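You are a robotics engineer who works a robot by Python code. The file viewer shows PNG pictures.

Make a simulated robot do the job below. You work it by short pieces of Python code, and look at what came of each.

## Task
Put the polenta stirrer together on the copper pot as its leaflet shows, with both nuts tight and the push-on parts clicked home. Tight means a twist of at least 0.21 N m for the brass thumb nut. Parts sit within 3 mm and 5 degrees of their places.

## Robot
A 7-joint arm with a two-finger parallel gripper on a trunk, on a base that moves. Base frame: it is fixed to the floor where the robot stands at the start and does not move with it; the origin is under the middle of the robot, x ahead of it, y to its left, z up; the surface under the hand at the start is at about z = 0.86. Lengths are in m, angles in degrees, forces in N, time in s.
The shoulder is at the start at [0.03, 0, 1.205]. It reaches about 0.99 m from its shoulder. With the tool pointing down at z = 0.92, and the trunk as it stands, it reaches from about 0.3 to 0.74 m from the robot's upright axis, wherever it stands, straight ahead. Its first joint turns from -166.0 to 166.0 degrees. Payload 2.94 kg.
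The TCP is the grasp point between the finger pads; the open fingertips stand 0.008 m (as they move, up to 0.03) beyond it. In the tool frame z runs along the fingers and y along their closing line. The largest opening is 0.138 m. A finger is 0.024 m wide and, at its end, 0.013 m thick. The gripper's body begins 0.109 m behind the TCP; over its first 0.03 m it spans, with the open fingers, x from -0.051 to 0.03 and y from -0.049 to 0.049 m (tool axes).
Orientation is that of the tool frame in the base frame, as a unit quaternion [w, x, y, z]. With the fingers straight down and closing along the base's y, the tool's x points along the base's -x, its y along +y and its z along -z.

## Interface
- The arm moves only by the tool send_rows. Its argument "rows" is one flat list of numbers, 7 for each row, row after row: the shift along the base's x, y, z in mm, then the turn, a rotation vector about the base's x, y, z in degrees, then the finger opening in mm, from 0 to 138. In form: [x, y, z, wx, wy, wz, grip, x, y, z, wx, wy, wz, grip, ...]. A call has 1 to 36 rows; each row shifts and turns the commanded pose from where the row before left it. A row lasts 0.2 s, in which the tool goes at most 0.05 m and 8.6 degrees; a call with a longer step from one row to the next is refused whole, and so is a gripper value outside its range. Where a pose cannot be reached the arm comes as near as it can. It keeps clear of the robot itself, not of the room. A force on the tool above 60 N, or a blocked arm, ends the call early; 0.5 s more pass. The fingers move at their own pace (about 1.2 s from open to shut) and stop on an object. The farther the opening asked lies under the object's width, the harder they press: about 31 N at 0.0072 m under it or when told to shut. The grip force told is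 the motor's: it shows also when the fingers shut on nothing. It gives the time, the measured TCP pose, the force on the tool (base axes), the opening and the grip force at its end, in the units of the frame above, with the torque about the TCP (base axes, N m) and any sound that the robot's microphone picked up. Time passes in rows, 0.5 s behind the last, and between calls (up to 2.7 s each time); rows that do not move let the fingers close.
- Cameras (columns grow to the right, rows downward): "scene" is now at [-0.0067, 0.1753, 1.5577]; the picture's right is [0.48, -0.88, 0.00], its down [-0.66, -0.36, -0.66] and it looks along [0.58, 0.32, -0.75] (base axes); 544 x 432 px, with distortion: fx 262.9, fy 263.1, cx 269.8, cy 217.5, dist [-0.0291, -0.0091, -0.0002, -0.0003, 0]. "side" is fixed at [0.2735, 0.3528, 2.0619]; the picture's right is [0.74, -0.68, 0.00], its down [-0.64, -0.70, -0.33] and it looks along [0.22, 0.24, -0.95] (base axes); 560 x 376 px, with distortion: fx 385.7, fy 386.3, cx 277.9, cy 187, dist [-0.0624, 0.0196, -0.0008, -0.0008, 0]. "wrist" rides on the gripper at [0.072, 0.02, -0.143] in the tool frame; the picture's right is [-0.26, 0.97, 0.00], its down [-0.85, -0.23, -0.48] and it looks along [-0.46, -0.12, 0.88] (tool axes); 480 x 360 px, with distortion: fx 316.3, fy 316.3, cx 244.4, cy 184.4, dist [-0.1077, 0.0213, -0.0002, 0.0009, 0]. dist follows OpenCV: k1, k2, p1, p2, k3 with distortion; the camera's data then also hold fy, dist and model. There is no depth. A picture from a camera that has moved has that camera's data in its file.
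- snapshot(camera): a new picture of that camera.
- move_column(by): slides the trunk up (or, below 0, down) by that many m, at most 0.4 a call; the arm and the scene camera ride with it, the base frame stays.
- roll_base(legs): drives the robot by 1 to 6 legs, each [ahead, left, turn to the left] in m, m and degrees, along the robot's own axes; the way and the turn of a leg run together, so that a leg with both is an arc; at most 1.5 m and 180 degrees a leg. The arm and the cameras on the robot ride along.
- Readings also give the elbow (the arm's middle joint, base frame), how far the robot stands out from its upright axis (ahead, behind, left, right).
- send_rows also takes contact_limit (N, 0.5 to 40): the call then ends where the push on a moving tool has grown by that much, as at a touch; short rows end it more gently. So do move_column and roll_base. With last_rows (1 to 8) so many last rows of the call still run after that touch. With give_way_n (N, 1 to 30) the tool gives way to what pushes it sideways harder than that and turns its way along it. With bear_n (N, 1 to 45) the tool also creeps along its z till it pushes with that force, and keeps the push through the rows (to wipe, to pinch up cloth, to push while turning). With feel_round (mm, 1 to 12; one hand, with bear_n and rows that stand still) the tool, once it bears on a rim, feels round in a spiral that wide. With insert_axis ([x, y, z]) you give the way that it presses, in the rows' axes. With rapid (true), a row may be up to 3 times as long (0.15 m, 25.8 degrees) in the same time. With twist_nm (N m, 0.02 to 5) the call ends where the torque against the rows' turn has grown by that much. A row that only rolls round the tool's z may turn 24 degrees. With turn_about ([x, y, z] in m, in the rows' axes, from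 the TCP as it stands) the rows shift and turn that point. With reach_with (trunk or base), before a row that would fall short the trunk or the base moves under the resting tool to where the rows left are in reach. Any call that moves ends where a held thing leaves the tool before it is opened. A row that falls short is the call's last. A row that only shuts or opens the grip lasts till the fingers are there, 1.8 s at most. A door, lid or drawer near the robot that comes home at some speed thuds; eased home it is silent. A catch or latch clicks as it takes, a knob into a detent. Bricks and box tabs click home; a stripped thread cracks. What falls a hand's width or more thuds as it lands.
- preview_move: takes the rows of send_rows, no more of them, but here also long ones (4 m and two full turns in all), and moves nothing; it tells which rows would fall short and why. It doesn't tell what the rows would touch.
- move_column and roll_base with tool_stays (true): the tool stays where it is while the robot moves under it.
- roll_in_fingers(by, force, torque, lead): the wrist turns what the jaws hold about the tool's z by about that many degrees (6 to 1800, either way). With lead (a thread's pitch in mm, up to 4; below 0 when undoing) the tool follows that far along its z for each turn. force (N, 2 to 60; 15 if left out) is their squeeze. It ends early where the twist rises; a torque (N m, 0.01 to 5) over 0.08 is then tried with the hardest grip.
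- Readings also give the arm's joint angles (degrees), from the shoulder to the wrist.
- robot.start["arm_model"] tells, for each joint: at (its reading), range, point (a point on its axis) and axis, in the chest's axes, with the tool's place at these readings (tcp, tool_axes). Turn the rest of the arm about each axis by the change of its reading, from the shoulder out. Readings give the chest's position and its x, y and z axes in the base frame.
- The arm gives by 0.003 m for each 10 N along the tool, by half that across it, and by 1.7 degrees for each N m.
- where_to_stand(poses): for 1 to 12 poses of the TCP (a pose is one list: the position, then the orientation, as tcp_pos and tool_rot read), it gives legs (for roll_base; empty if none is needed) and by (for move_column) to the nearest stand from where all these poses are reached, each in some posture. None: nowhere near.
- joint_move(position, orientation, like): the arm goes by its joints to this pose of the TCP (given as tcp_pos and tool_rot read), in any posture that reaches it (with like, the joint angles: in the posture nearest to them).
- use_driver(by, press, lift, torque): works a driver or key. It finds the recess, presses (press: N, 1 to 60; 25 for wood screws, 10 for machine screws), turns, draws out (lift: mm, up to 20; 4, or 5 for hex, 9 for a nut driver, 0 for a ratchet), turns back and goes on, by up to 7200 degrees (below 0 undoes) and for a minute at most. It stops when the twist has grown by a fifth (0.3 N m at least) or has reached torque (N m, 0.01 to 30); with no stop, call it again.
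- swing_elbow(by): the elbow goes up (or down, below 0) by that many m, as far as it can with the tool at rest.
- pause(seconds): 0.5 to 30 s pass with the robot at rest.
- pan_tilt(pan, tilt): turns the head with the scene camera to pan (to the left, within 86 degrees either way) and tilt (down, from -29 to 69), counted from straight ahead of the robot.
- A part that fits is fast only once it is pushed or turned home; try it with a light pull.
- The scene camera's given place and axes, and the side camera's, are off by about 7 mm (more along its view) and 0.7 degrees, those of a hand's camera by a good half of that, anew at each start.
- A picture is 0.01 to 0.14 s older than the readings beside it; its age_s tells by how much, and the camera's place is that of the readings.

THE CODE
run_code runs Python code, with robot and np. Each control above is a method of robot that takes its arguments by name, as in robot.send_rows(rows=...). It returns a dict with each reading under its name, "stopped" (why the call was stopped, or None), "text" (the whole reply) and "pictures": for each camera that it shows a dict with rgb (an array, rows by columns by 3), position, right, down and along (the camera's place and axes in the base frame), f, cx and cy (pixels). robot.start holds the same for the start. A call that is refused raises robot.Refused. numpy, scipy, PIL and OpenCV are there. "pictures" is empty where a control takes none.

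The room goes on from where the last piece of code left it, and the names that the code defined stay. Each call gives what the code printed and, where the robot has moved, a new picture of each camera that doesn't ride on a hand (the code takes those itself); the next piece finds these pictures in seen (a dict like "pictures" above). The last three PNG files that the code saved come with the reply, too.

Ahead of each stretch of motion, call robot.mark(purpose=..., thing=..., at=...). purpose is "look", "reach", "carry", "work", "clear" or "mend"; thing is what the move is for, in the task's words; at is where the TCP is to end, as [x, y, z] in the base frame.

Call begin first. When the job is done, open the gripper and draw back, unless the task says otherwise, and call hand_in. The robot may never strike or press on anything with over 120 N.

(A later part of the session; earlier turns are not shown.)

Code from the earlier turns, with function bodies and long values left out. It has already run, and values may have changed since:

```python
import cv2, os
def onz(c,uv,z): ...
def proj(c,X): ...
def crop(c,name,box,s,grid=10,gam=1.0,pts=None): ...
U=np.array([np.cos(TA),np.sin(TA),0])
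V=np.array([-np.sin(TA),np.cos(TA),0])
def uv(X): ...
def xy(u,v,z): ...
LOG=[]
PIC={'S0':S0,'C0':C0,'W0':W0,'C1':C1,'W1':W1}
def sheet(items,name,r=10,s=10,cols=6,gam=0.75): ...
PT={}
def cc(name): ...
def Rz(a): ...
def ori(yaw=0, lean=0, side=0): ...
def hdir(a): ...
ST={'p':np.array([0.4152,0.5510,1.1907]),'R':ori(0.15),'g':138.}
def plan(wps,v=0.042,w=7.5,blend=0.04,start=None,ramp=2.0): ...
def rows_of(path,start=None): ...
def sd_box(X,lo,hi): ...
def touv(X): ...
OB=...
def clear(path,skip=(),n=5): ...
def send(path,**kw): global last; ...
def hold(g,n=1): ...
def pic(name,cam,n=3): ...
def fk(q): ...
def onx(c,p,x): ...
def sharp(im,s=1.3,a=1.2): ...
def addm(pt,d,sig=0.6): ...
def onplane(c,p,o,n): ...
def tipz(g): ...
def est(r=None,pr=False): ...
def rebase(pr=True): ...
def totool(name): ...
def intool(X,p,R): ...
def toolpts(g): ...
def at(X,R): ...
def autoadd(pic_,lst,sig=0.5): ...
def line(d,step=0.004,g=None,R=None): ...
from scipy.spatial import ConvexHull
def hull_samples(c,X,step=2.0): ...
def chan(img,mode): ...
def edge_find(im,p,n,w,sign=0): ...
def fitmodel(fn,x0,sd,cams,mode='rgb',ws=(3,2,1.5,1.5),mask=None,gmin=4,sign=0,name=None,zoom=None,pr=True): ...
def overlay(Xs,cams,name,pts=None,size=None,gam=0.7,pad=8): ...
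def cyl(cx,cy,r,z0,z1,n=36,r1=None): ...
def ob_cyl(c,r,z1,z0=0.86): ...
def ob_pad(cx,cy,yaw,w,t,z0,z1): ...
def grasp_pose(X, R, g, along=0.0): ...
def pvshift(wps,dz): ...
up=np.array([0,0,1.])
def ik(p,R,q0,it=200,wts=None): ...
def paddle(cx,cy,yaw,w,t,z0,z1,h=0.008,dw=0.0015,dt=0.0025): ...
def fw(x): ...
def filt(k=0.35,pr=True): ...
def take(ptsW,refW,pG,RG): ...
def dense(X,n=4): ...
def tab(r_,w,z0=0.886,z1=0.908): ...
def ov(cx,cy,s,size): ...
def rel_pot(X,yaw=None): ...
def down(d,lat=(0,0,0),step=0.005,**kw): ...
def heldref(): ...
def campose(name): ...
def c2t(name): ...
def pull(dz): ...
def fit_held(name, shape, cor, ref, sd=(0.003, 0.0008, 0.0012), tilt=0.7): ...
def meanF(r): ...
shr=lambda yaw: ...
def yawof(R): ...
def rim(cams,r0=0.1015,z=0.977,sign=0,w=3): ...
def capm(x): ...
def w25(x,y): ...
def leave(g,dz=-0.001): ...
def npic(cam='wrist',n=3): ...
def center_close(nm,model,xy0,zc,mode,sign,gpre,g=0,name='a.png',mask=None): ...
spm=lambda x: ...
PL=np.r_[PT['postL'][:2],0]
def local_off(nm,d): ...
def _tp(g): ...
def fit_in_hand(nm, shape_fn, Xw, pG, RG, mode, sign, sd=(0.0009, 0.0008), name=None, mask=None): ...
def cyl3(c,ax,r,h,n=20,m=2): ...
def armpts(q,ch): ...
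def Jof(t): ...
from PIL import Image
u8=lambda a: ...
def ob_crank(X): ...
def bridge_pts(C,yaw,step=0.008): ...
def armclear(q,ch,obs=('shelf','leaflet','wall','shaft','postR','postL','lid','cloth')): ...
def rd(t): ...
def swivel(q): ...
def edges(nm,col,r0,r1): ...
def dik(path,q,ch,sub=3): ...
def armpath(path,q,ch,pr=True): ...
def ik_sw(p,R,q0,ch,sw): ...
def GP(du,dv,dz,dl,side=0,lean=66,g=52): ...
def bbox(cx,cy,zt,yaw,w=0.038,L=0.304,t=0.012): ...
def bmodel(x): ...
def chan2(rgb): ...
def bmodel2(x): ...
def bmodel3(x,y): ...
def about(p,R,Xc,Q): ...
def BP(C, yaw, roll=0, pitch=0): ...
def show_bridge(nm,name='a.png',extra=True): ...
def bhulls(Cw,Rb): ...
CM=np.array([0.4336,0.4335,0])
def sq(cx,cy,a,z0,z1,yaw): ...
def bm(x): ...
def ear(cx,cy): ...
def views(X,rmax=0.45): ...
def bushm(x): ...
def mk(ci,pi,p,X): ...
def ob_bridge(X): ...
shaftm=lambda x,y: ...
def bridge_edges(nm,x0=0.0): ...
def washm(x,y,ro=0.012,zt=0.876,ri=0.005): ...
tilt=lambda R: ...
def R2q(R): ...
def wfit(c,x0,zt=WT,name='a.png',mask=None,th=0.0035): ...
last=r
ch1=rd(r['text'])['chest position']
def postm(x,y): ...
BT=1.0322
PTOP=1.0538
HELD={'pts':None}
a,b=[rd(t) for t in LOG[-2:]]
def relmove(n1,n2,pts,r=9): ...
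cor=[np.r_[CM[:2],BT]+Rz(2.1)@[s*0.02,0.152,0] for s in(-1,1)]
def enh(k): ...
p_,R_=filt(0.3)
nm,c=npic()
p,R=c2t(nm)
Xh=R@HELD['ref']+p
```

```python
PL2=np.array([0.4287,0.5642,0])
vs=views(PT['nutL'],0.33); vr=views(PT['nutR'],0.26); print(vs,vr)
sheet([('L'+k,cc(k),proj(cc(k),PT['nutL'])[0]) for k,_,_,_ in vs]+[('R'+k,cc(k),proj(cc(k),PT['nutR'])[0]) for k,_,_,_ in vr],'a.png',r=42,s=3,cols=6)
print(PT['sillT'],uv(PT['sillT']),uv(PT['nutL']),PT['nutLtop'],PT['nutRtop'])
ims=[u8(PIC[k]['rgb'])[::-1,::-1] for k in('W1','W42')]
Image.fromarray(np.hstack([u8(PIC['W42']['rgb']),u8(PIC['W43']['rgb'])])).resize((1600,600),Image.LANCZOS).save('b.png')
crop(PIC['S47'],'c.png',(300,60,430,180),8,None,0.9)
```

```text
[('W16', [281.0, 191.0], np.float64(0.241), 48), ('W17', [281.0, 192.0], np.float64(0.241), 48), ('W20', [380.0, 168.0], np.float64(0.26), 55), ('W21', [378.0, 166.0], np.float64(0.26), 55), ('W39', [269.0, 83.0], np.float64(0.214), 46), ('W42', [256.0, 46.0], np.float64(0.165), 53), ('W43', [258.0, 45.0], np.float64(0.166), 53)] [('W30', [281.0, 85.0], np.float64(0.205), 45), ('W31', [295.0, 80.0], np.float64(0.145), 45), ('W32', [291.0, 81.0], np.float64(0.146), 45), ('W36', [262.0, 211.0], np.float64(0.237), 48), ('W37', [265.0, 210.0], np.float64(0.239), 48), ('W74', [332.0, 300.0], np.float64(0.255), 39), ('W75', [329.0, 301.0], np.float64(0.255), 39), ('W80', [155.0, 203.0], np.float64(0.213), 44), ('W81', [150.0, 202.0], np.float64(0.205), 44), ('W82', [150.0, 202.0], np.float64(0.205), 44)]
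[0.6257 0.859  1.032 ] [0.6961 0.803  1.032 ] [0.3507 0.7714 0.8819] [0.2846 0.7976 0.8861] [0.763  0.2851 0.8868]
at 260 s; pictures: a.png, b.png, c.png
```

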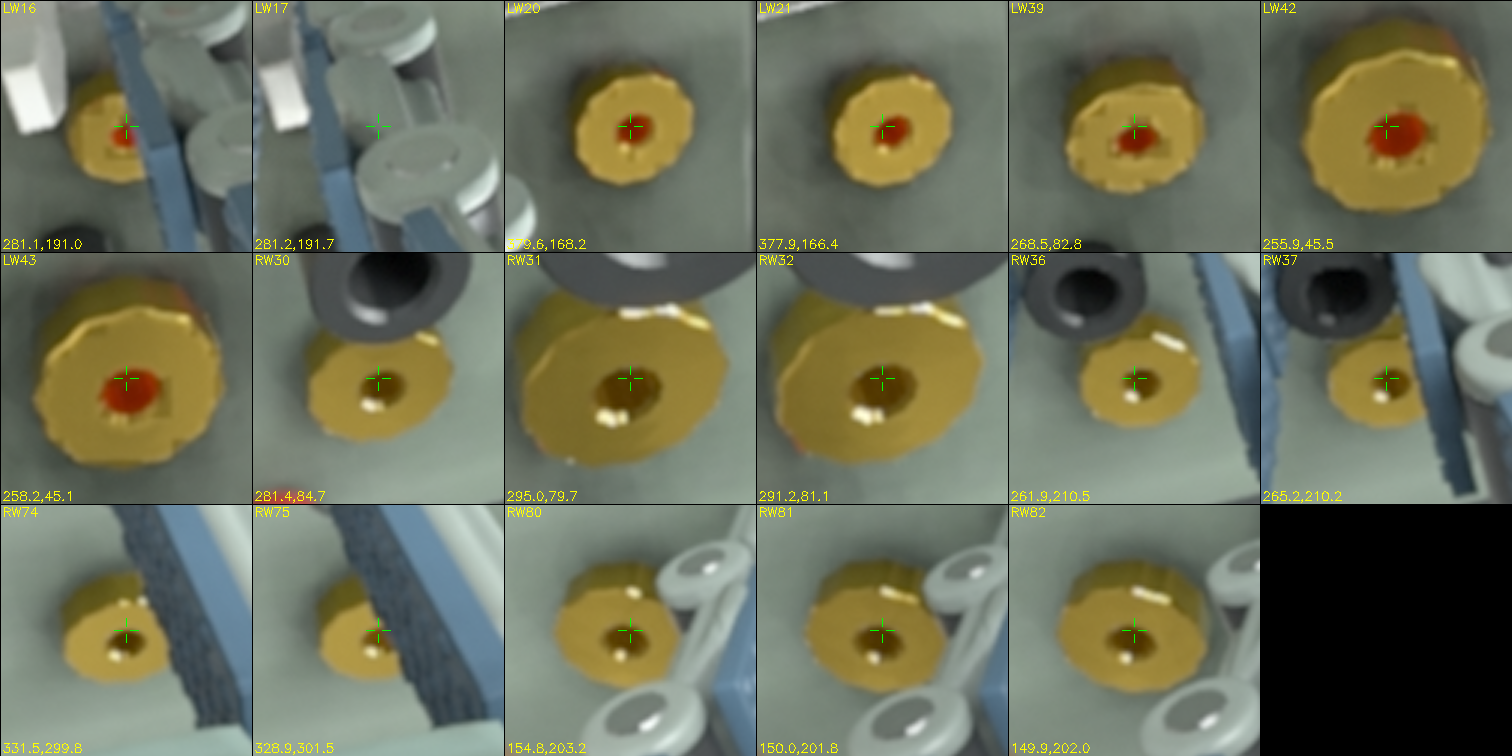

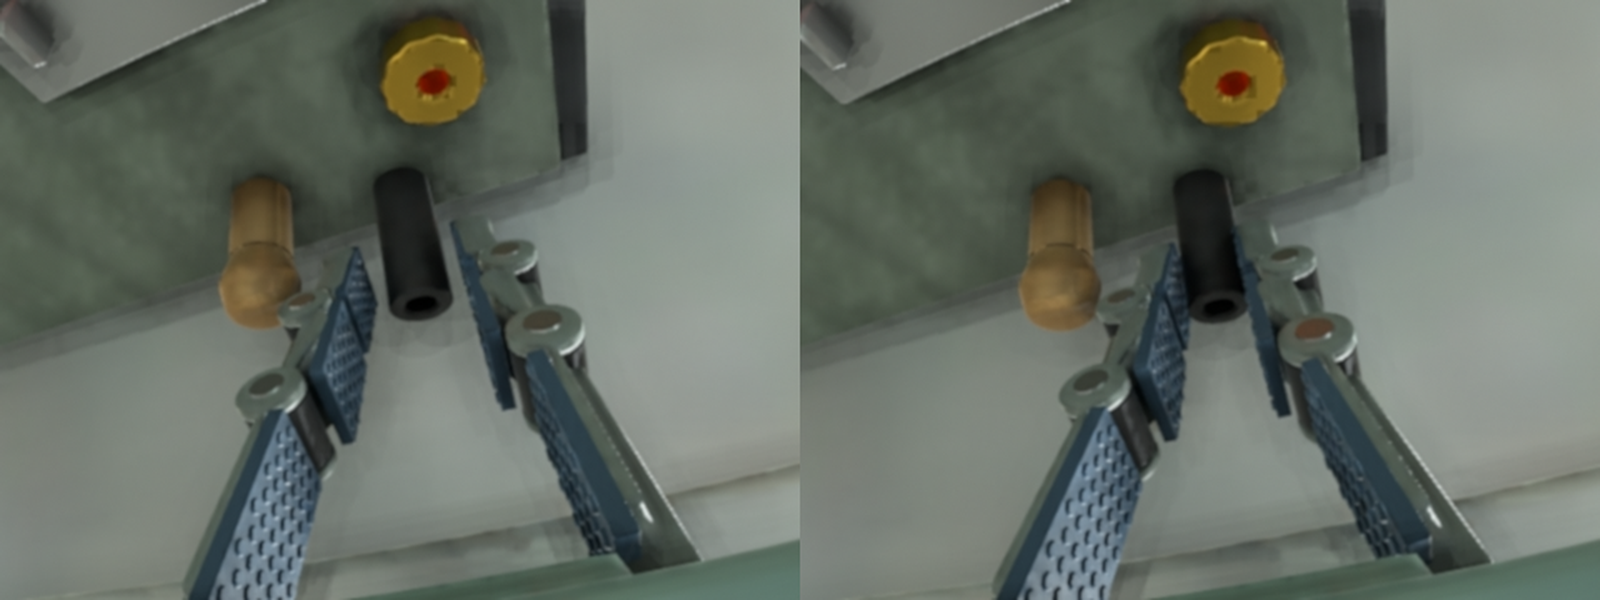

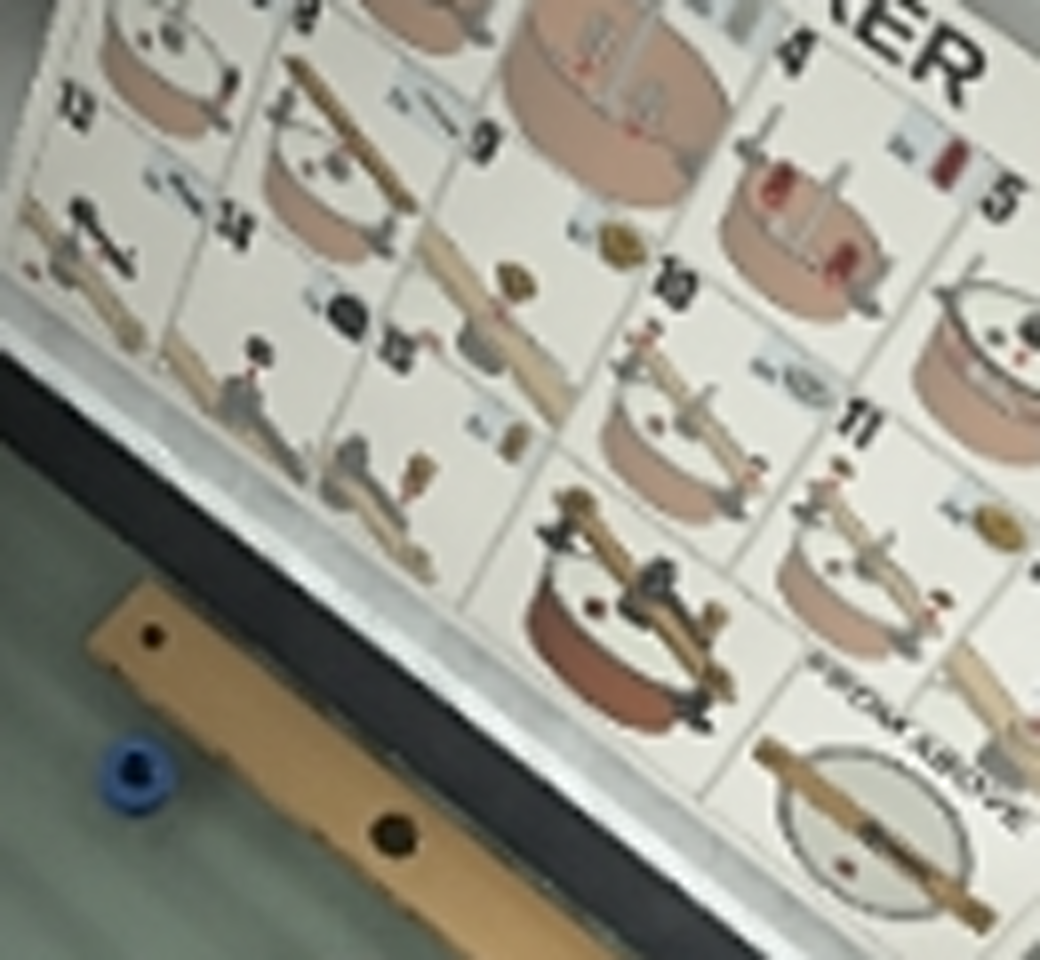

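```python
def ngon(cx,cy,r,z0,z1,ph,n=12):
    a=np.radians(ph)+np.arange(n)*2*np.pi/n
    return np.vstack([np.stack([cx+r*np.cos(a),cy+r*np.sin(a),np.full(n,z)],1) for z in(z0,z1)])
def phase_scan(nm,X,zt,mask=None):
    c=cc(nm); im=chan(c['rgb'],'yellow'); im=np.float32(im if im.ndim==2 else im[...,0]); an=np.arange(0,360,2.5); rs=[]
    for a in an:
        rr=np.linspace(0.0125,0.019,40); P=np.r_[X[:2],zt]+rr[:,None]*hdir(a); q=proj(c,P).astype(np.float32)
        v=cv2.remap(im,q[:,0][None],q[:,1][None],cv2.INTER_CUBIC)[0]; g=np.maximum(-np.gradient(v),0); g=np.maximum(g-0.5*g.max(),0); rs.append((rr*g).sum()/max(g.sum(),1e-9))
    rs=np.array(rs); vd=(np.r_[X[:2],0]-c['position']*[1,1,0]); h=np.degrees(np.arctan2(vd[1],vd[0])); m=np.abs((an-h+180)%360-180)<85
    A=np.stack([np.ones_like(an)]+[f(np.radians(an*k)) for k in(1,2,12) for f in(np.cos,np.sin)],1); s=np.linalg.lstsq(A[m],rs[m],rcond=None)[0]
    ph=np.degrees(np.arctan2(s[-1],s[-2]))/12%30; print(nm,'corner phase',round(ph,1),'amp mm',round(np.hypot(s[-1],s[-2])*1e3,2),'r',round(rs[m].mean()*1e3,1)); return ph
for k in('W42','W43','W39','W20'): phL=phase_scan(k,PT['nutLtop'],0.8863)
for k in('W31','W32','W30','W82'): phR=phase_scan(k,PT['nutRtop'],0.8865)
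xn=fitmodel(lambda x:[ngon(x[0],x[1],x[2],x[3],0.8863,x[4])],[*PT['nutLtop'][:2],0.016,0.876,phL],[.002,.002,.001,.003,5],[cc('W42'),cc('W39')],'yellow',sign=-1,name='a.png')
xn=fitmodel(lambda x:[ngon(x[0],x[1],x[2],x[3],0.8863,x[4])],[*PT['nutRtop'][:2],0.016,0.876,phR],[.002,.002,.001,.003,5],[cc('W82'),cc('W80')],'yellow',sign=-1,name='b.png')
```

```text
W42 corner phase 19.9 amp mm 0.24 r 15.0
W43 corner phase 16.0 amp mm 0.26 r 15.4
W39 corner phase 16.8 amp mm 0.16 r 15.6
W20 corner phase 15.8 amp mm 0.23 r 14.8
W31 corner phase 29.5 amp mm 0.26 r 14.4
W32 corner phase 0.6 amp mm 0.26 r 14.4
W30 corner phase 3.7 amp mm 0.22 r 15.1
W82 corner phase 4.2 amp mm 0.17 r 15.4
fit [0.283, 0.798, 0.0151, 0.8775, 15.7655] n 173 mad px 0.28
fit [0.764, 0.2846, 0.0152, 0.8773, 3.0872] n 125 mad px 0.23
at 260 s; pictures: a.png, b.png
```

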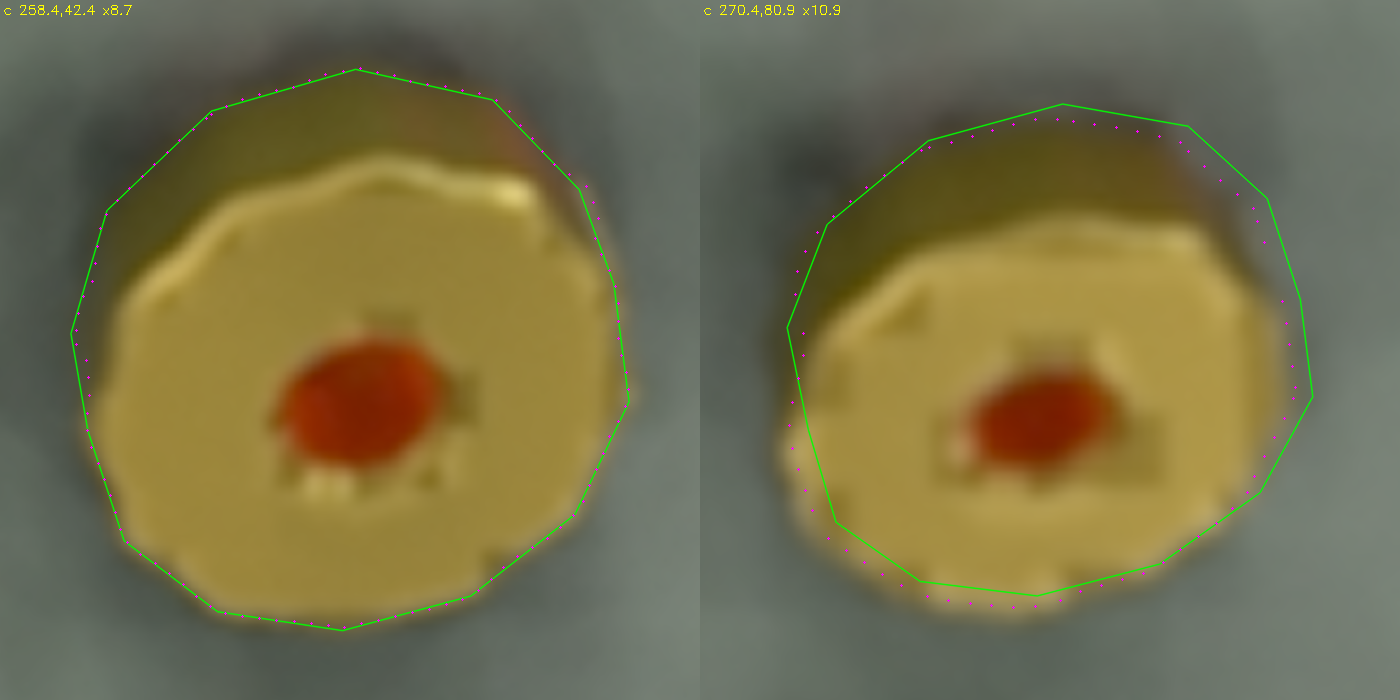

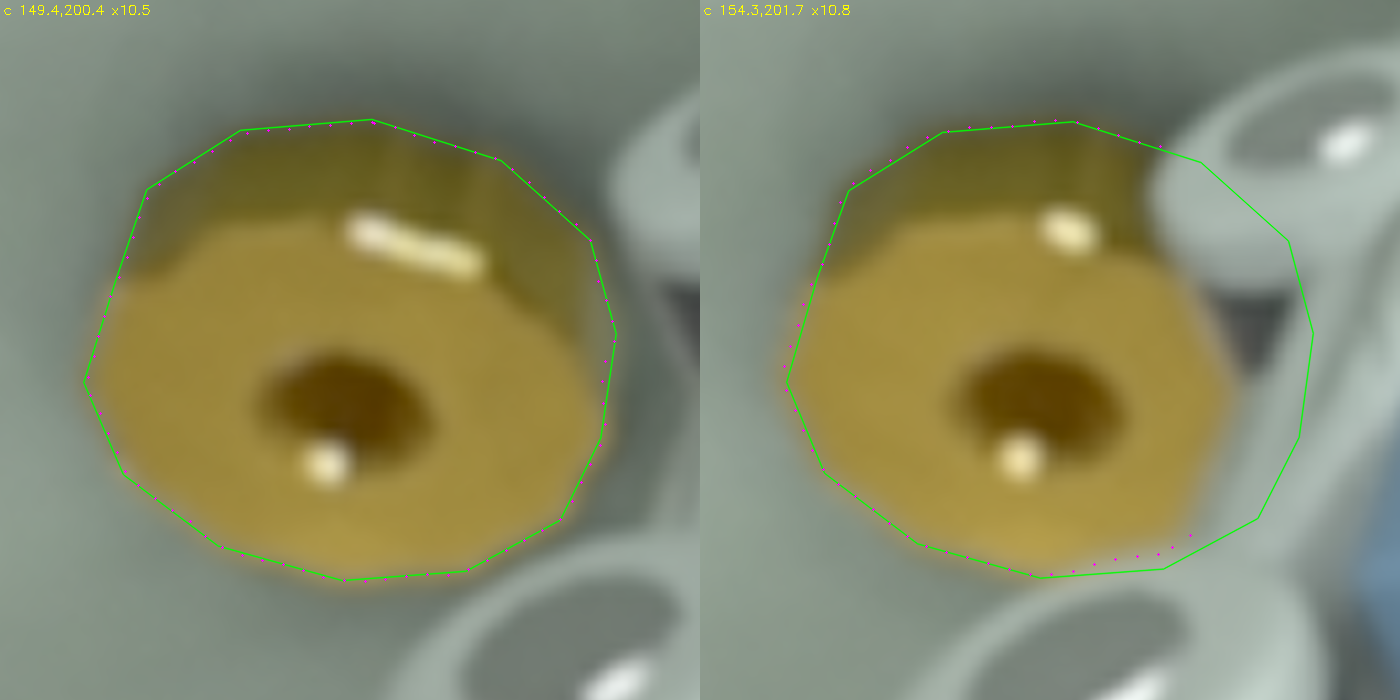

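```python
cD=cc('S47'); cS=cc('C48')
for q in[(210,90),(100,183),(40,228),(0,260)]: print('side',q,np.round(uv(onz(cD,q,1.032)),3))
pts=[xy(u_,v_,1.032) for u_ in np.arange(0.2,0.7,0.05) for v_ in(0.803,0.88,0.92)]
crop(cD,'a.png',(0,60,280,340),4,None,0.9,[proj(cD,X)[0] for X in pts])
crop(cS,'b.png',(0,160,200,432),4,None,0.9,[proj(cS,X)[0] for X in pts])
```

```text
side (210, 90) [0.656 0.941 1.032]
side (100, 183) [0.229 0.953 1.032]
side (40, 228) [0.03  0.974 1.032]
side (0, 260) [-0.1    0.983  1.032]
at 260 s; pictures: a.png, b.png
```

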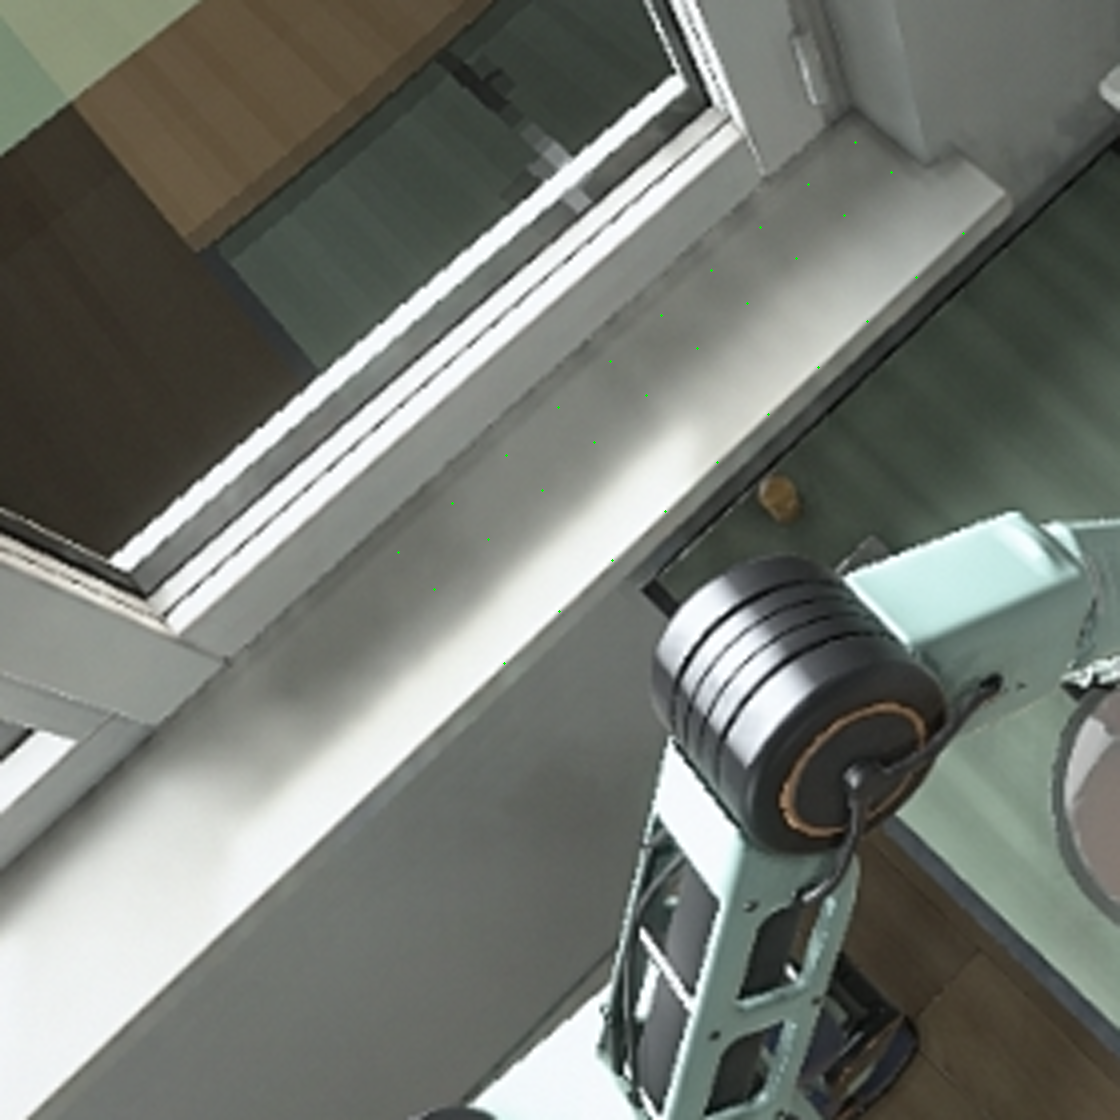

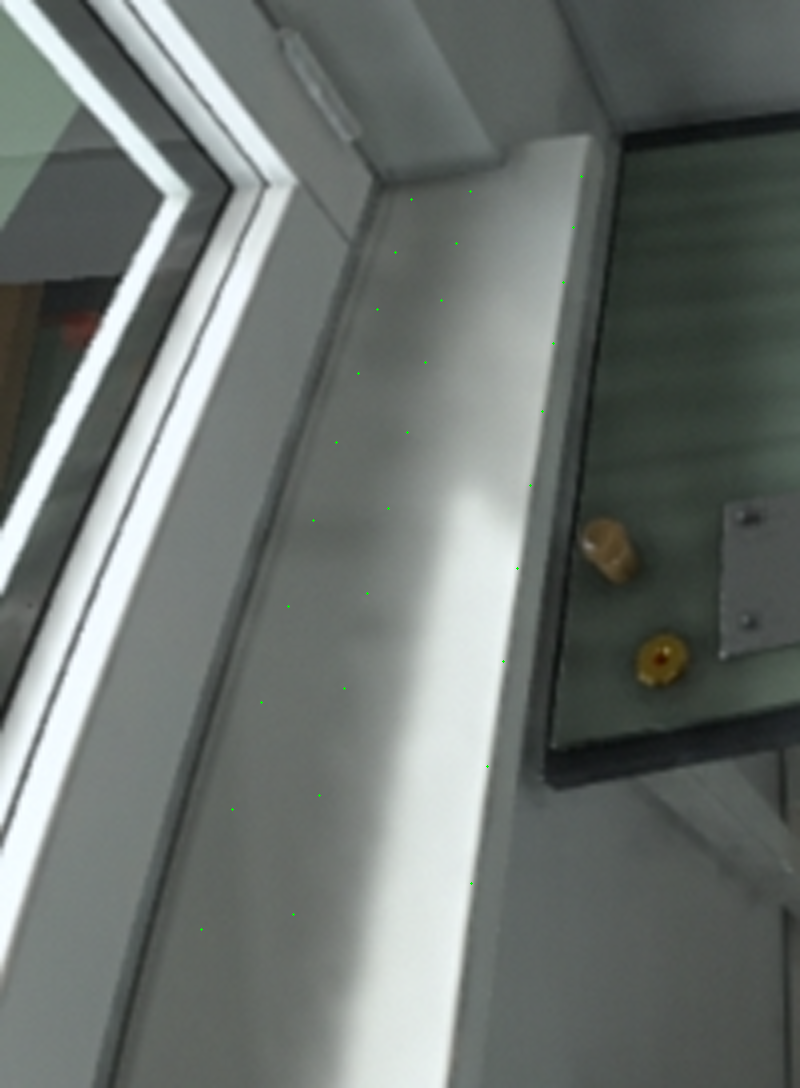

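```python
OB['wall']=lambda X:np.minimum(0.894-X@U,np.where((X[:,2]>1.003)&(X@U<0.65),0.925-X@V,0.847-X@V))
OB['sill']=lambda X:sd_box(touv(X),[-1,0.802,1.002],[0.70,1,1.033])
OB['washL']=ob_cyl(PL2,0.012,1.036,1.03)
HELD={'pts':None}; ST['g']=0; rebase(False)
p0,rel,s1=leave(33,0)
NL=np.array([0.2843,0.7977,0]); Rn=ori(-89,-5); pg=grasp_pose(NL+[0,0,0.8768],Rn,42); print(clear([(pg,Rn,42)]))
pre=pg-V*0.035+[0,0,0.035]
wps=[(p0+[0,0,0.036],ST['R'],34,0.015,0.03),(p0+[-0.05,0.06,0.04],ori(-70,8),38,0.05),(pre-V*0.02+[0,0,0.05],Rn,42,0.03),(pre,Rn,42,0,0.03)]
path=plan(wps,start=s1); cl=clear(path,skip=('bridge','washL'),n=6); print(len(path),cl); qn=np.array(last['joint angles']); armpath(path,qn,ch1)
path2=plan([(pg+[0,0,0.016],Rn,42,0.012,0.015),(pg,Rn,42,0,0.012)],start={'p':pre,'R':Rn,'g':42}); print(clear(path2))
full=rel+path+[path[-1]]; pv=robot.preview_move(rows=rows_of(full+path2))['text']; print(pv[:300])
if cl[0][1]>4 and 'every row is in reach' in pv:
    robot.mark(purpose='clear',thing='second washer',at=list(p0+[0,0,0.035])); r=send(full[:4])
    if not r['stopped']:
        robot.mark(purpose='reach',thing='left brass thumb nut',at=list(pg)); r=send(full[4:])
        filt(0.3); nm,c=npic(); print(nm)
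        xn=fitmodel(lambda x:[ngon(x[0],x[1],0.0151,0.8775,0.8863,x[2])],[*NL[:2],16],[.003,.003,4],[c],'yellow',sign=-1,ws=(4,2,1.5),name='a.png')
        crop(c,'b.png',(0,0,480,360),2,None,0.8,[proj(c,xy(u_,0.803,1.032))[0] for u_ in np.arange(0.3,0.4,0.002)])
```

```text
[('mat', 3.8, 'fing', 0), ('nutL', 4.5, 'fing', 0), ('sill', 10.2, 'body', 0), ('tray', 19.3, 'fing', 0), ('handle', 27.8, 'fing', 0)]
12 [('postL', 11.9, 'fing', 0), ('tray', 15.8, 'fing', 11), ('spL2', 20.8, 'fing', 0), ('nutL', 29.4, 'fing', 11), ('mat', 38.8, 'fing', 11), ('sill', 49.4, 'body', 11)]
  arm [(('wjoint', 'sill'), 156.1, 11), (('wjoint', 'wall'), 161.4, 11), (('fore', 'wall'), 180.5, 11), (('fore', 'sill'), 211.6, 11)] maxerr 0.0 q [-59.  29. -10. 122.  18.  26. 123.] sw 5
[('mat', 3.8, 'fing', 5), ('nutL', 4.5, 'fing', 5), ('tray', 8.8, 'fing', 1), ('sill', 10.2, 'body', 4), ('handle', 27.8, 'fing', 4)]
every row is in reach
t 261.1 tcp [0.4097, 0.5866, 1.0986] err [-1.2  1.4 -2.8] [0.3  0.09 0.33] F [0.6, 0.3, 0.6] M [-0.01, 0.02, 0.0] w 0.0359 0.0 J [-49.6, 13.3, -21.4, 114.4, -8.0, 53.7, 96.6] stop None
    ["joints allow a turn about the tool's z of: [80.0, -280.0]"]
t 263.3 tcp [0.2856, 0.76, 0.939] err [-1.7 -0.2 -2.7] [ 0.27 -0.14  0.37] F [-0.6, -0.7, 0.0] M [0.01, -0.01, -0.01] w 0.0416 0.0 J [-58.4, 29.3, -8.9, 122.8, 18.1, 25.3, 122.9] stop None
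    ["joints allow a turn about the tool's z of: [90.0, -360.0]"]
  est [0.2856 0.7603 0.9401] vs cmd [-1.7  0.1 -1.6] [ 0.22 -0.11  0.32] cam-tcp [0.1 0.7 2.1]
W89
fit [0.2823, 0.7986, 16.5317] n 76 mad px 0.25
at 263 s; pictures: scene, side, a.png, b.png
```

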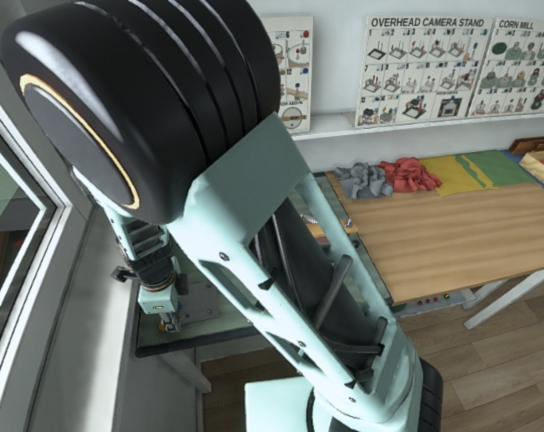

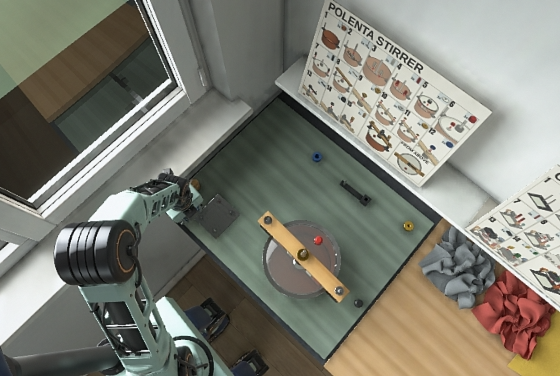

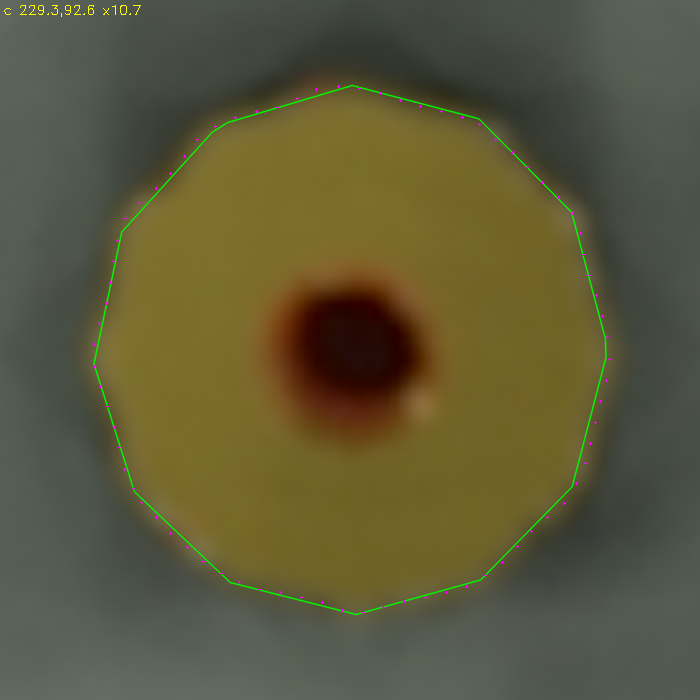

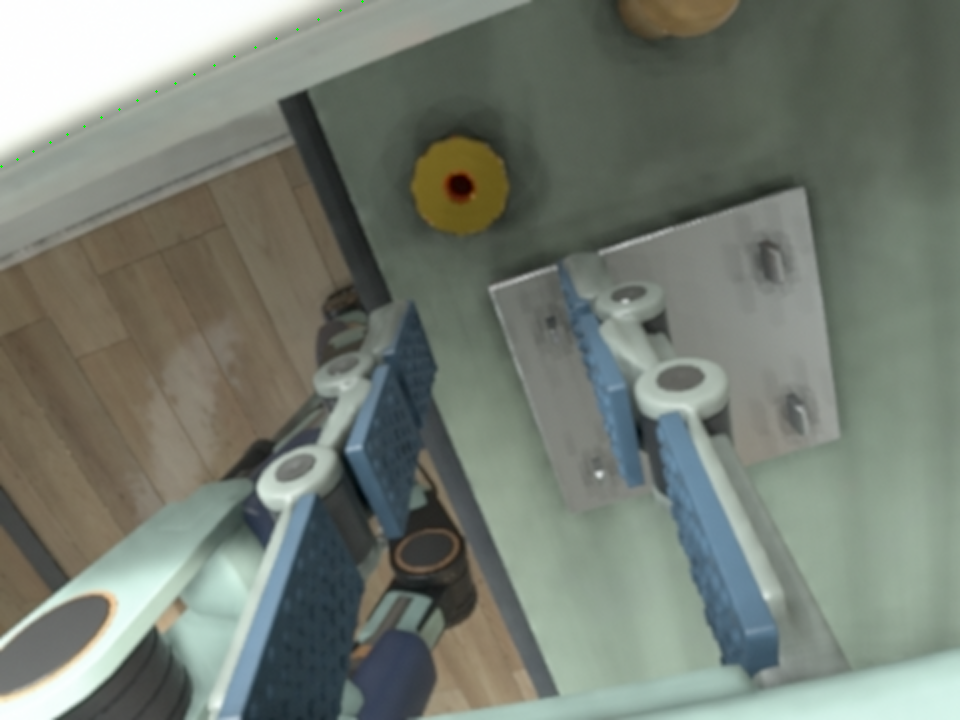

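```python
p,R=c2t(nm); tipc=p+R[:,2]*0.03; tcmd=ST['p']+ST['R'][:,2]*0.03
NLc=np.r_[xn[:2],0]+0.7*(tcmd-tipc)*[1,1,0]; print(NLc,tcmd-tipc)
Rn=ori(-88.6,-5); pg=grasp_pose(NLc+[0,0,0.8770],Rn,42)
path2=plan([(pg+[0,0,0.018],Rn,42,0.012,0.015),(pg,Rn,40,0,0.012)]); print(clear(path2))
r=send(path2+[path2[-1]],contact_limit=5)
if not r['stopped']:
    r=send(hold(34)+hold(0)); pG,RG=filt(0.3); nm,c=npic(); print(nm,pG+RG[:,2]*0.03)
    Image.fromarray(u8(c['rgb'])).resize((960,720),Image.LANCZOS).save('b.png')
```

```text
[0.2832 0.7983 0.    ] [ 0.0013 -0.0003  0.    ]
[('nutL', 3.4, 'fing', 6), ('mat', 4.0, 'fing', 6), ('sill', 9.8, 'body', 5), ('tray', 10.2, 'fing', 2), ('handle', 28.4, 'fing', 4)]
t 266.0 tcp [0.2827, 0.7966, 0.9079] err [-0.6  0.9  1. ] [ 0.11 -0.13 -0.19] F [-0.9, 0.7, 0.5] M [0.01, 0.03, 0.02] w 0.04 0.1 J [-60.7, 36.4, -8.0, 117.2, 19.4, 23.8, 125.1] stop None
    ["joints allow a turn about the tool's z of: [80.0, -360.0]"]
t 267.0 tcp [0.2826, 0.7965, 0.9079] err [-0.7  0.8  1. ] [ 0.11 -0.13 -0.19] F [-1.2, 1.2, -0.8] M [-0.02, -0.02, 0.01] w 0.0288 30.6 J [-60.7, 36.4, -8.0, 117.2, 19.4, 23.8, 125.1] stop None
    ['mean force: [0.07, -0.2, 0.23]', "joints allow a turn about the tool's z of: [80.0, -360.0]"]
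  est [0.2827 0.7972 0.9079] vs cmd [-0.5  1.5  1. ] [ 0.12 -0.12 -0.16] cam-tcp [ 0.3  1.3 -0.1]
W90 [0.2827 0.7998 0.878 ]
at 267 s; pictures: scene, side, b.png
```

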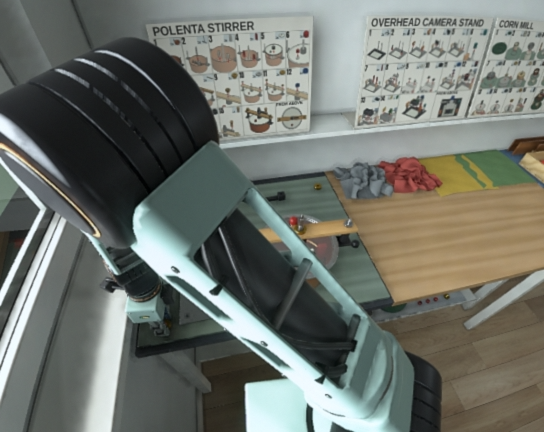

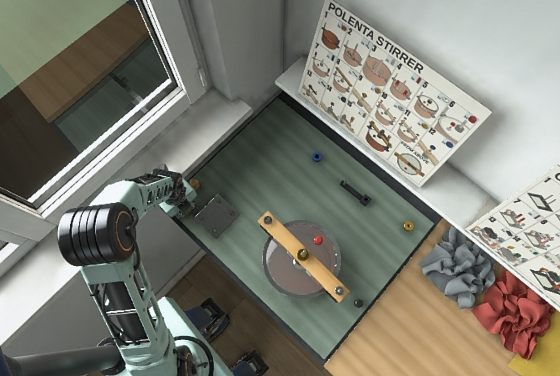

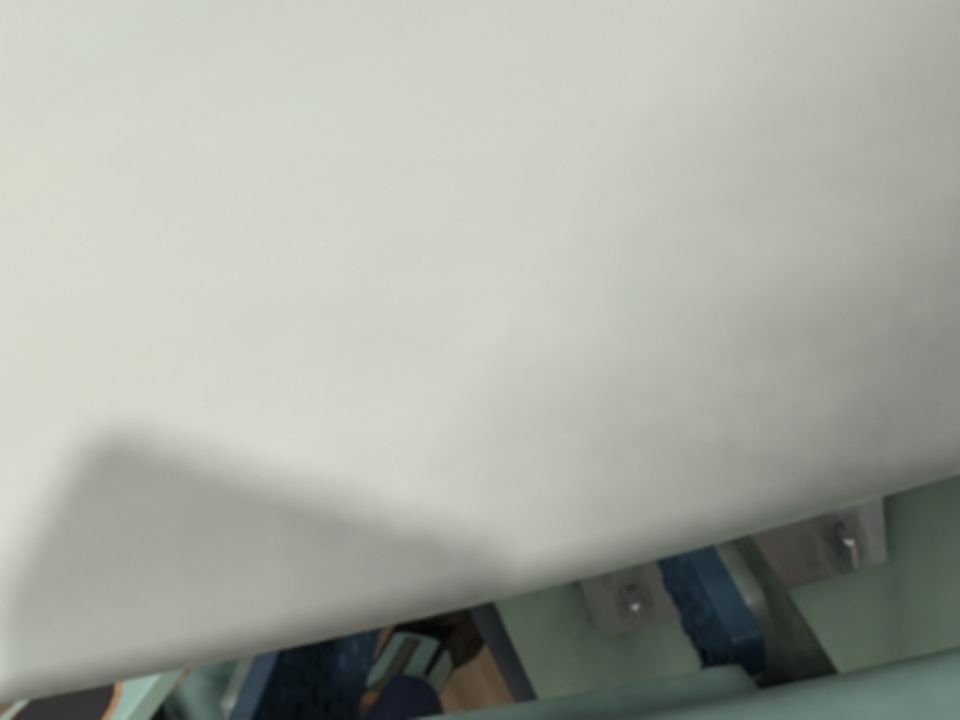

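```python
Xn=NLc+[0,0,0.8863]; Xn=Xn-RG[:,1]*((Xn-pG)@RG[:,1])
nutpts=lambda X:np.vstack([cyl(X[0],X[1],0.015,X[2]-0.009,X[2],24),cyl(X[0],X[1],0.009,X[2]-0.0143,X[2]-0.0143,12)])
take(nutpts(Xn),Xn,pG,RG); print(HELD['ref'],HELD['up']); del OB['nutL']
R0=ST['R'].copy(); Rp=Rz(105)@R0; Xt=PL2+[0,0,1.075]; Xs=Xt+hdir(10)*0.028+[0,0,0.008]
wps=[(ST['p']-V*0.003+[0,0,0.026],R0,0,0.012,0.02),(ST['p']-V*0.05+[0.01,0,0.085],Rz(12)@R0,0,0.04),(at([0.39,0.64,1.085],Rz(70)@R0),Rz(70)@R0,0,0.05),(at(Xs,Rp),Rp,0,0,0.03)]
path=plan(wps,w=8.2); cl=clear(path,skip=('mat',),n=6); print(len(path),cl); qn=np.array(last['joint angles']); armpath(path,qn,ch1); print(min(q[1] for q,_ in dik(path,qn,ch1)))
pv=robot.preview_move(rows=rows_of(path))['text']; print(pv[:300])
if cl[0][1]>5 and 'every row is in reach' in pv:
    robot.mark(purpose='carry',thing='left brass thumb nut',at=list(at(PL2+[0,0,1.066],Rp)))
    r=send(path+[path[-1]]); filt(0.3); nmA,c=npic(n=5); p,R=c2t(nmA); Xh=R@HELD['ref']+p; print(nmA,Xh-PL2)
    overlay([ngon(*Xh[:2],0.0151,Xh[2]-0.009,Xh[2],yawof(R)+15),cyl(*Xh[:2],0.0047,Xh[2],Xh[2]),cyl(*PL2[:2],0.003,PTOP,PTOP),cyl(*PL2[:2],0.004,1.0355,PTOP-0.001),cyl(*PL2[:2],0.012,BT,1.0355),bbox(*CM[:2],BT,2.1,0.04,0.304)[[2,3,6,7]]],[c],'a.png',pad=10,size=1000)
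```

```text
[-0.0008  0.      0.0216] [ 0.0892  0.0021 -0.996 ]
18 [('sill', 9.9, 'body', 0), ('postL', 17.6, 'held', 15), ('tray', 18.1, 'held', 1), ('washL', 33.1, 'held', 16), ('bridge', 36.0, 'held', 17), ('handle', 45.6, 'fing', 0)]
  arm [(('wjoint', 'sill'), 118.4, 0), (('wjoint', 'wall'), 125.5, 0), (('fore', 'wall'), 145.4, 0), (('fore', 'sill'), 173.1, 0)] maxerr 0.0 q [-21.  20.  -3. 101.   1.  64.   1.] sw 1
15.422838415592013
every row is in reach
t 271.0 tcp [0.4574, 0.5707, 1.1047] err [0.  1.3 0.1] [ 0.02 -0.17 -0.01] F [0.2, 0.1, 0.0] M [0.04, -0.02, -0.01] w 0.0288 30.5 J [-20.5, 20.4, -2.1, 101.3, 1.0, 63.1, 1.2] stop None
    ["joints allow a turn about the tool's z of: [220.0, -230.0]"]
  est [0.457  0.5705 1.1056] vs cmd [-0.3  1.2  1. ] [ 0.03 -0.17  0.02] cam-tcp [-0.8 -0.4  1.8]
W91 [0.0269 0.0059 1.085 ]
at 271 s; pictures: scene, side, a.png
```

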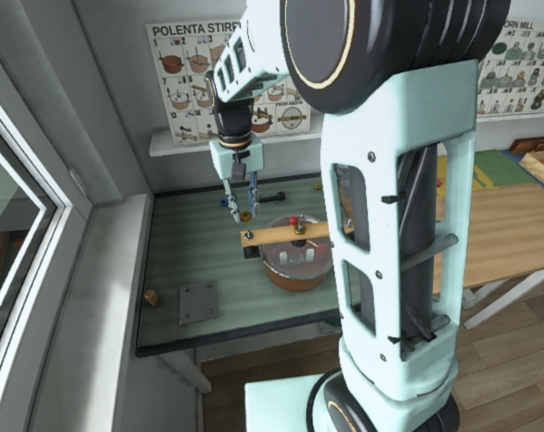

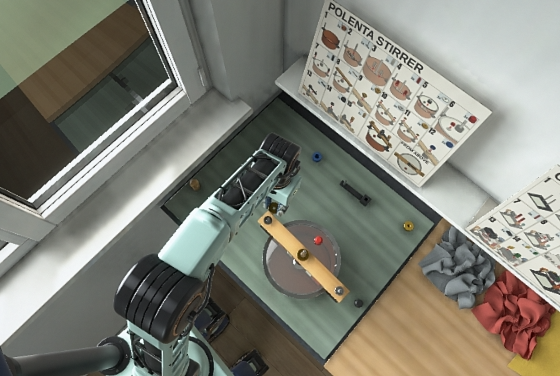

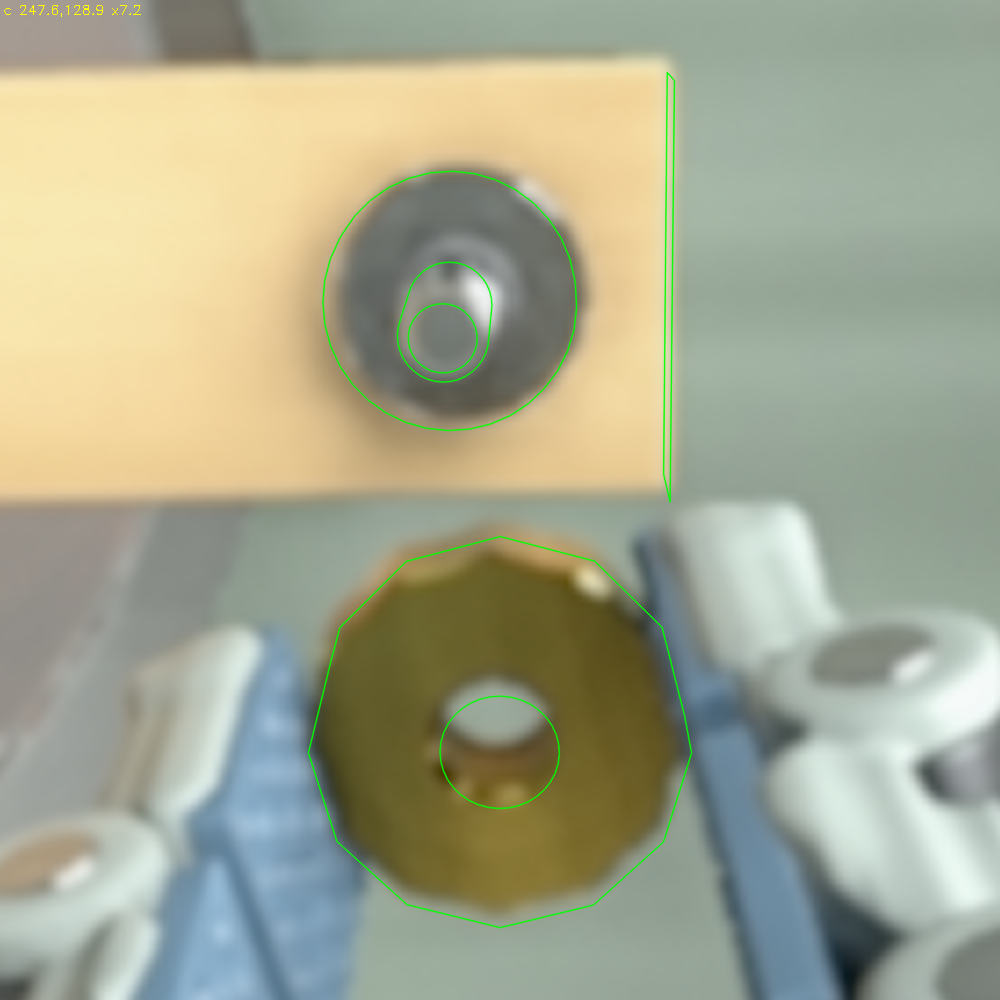

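```python
def nutfit(nm,name=None,freez=False):
    c=cc(nm); p,R=c2t(nm); o=R@HELD['ref']+p; a=np.cross(R[:,1],up); a/=np.linalg.norm(a); b=R[:,1]
    X=lambda x:o+x[0]*a+x[1]*b+x[2]*up
    x=fitmodel(lambda x:[ngon(*X(x)[:2],0.01495,X(x)[2]-0.009,X(x)[2],yawof(R)+15+x[3])],[0,0,0,0],[.002,.001,.002 if freez else .00005,4],[c],'yellow',sign=-1,ws=(4,2,1.5),name=name,gmin=2,mask=lambda ci,pi,p_,P:abs((P-o)@b)<0.0125)
    return X(x),p,R
Xf,p,R=nutfit(nmA,'a.png'); print(intool(Xf,p,R)); Xf2,_,_=nutfit(nmA,None,True); print(intool(Xf2,p,R))
def bend(nm,side=1,name=None):
    c=cc(nm); yc=0.152*side
    def fn(x): return [np.array([[a*0.0201,yc-side*b,-k*0.012] for a in(-1,1) for b in(0,0.1) for k in(0,1)])@Rz(2.1).T+[x[0],x[1],BT]]
    p,R=c2t(nm); hl=[proj(c,P@R.T+p) for P in(toolpts(29)['fing'][toolpts(29)['fing'][:,1]>0],toolpts(29)['fing'][toolpts(29)['fing'][:,1]<0])+((HELD['pts'],) if HELD.get('pts') is not None else ())]
    hl=[h[np.all(np.abs(h)<2000,1)] for h in hl]; hl=[h[ConvexHull(h).vertices].astype(np.float32) for h in hl]
    def mk(ci,pi,q,P):
        if side*((P-CM)@hdir(92.1))<0.105: return False
        return all(cv2.pointPolygonTest(h,(float(q[0]),float(q[1])),True)<-4 for h in hl)
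    return fitmodel(fn,CM[:2],[.003,.003],[c],'yellow',sign=-1,ws=(4,2,1.5),mask=mk,name=name)
bA=bend(nmA,1,'b.png'); print(bA-CM[:2])
c=cc(nmA); overlay([cyl(*PL2[:2],0.003,PTOP,PTOP),cyl(*PL2[:2],0.004,1.0355,PTOP-0.001)],[c],'c.png',pad=8,size=800,gam=1.0)
for k in('W84','W85','W86','W87','W88'): print(k,(bend(k)-CM[:2])*1e3)
```

```text
fit [-0.0013, -0.0002, 0.0, 1.3025] n 54 mad px 0.19
[[ 0.0005 -0.0002  0.0217]]
fit [-0.0016, -0.0001, 0.0009, 1.7565] n 55 mad px 0.07
[[ 0.0009 -0.0001  0.0208]]
fit [0.4322, 0.4332] n 93 mad px 0.07
[-0.0014 -0.0003]
fit [0.4329, 0.4347] n 99 mad px 0.09
W84 [-0.6655  1.1719]
fit [0.4327, 0.4329] n 80 mad px 0.07
W85 [-0.8506 -0.5788]
fit [0.4334, 0.4332] n 78 mad px 0.24
W86 [-0.1957 -0.2591]
fit [0.4319, 0.4332] n 79 mad px 0.09
W87 [-1.659  -0.2706]
fit [0.4328, 0.4339] n 71 mad px 0.22
W88 [-0.7729  0.3669]
at 271 s; pictures: a.png, b.png, c.png
```

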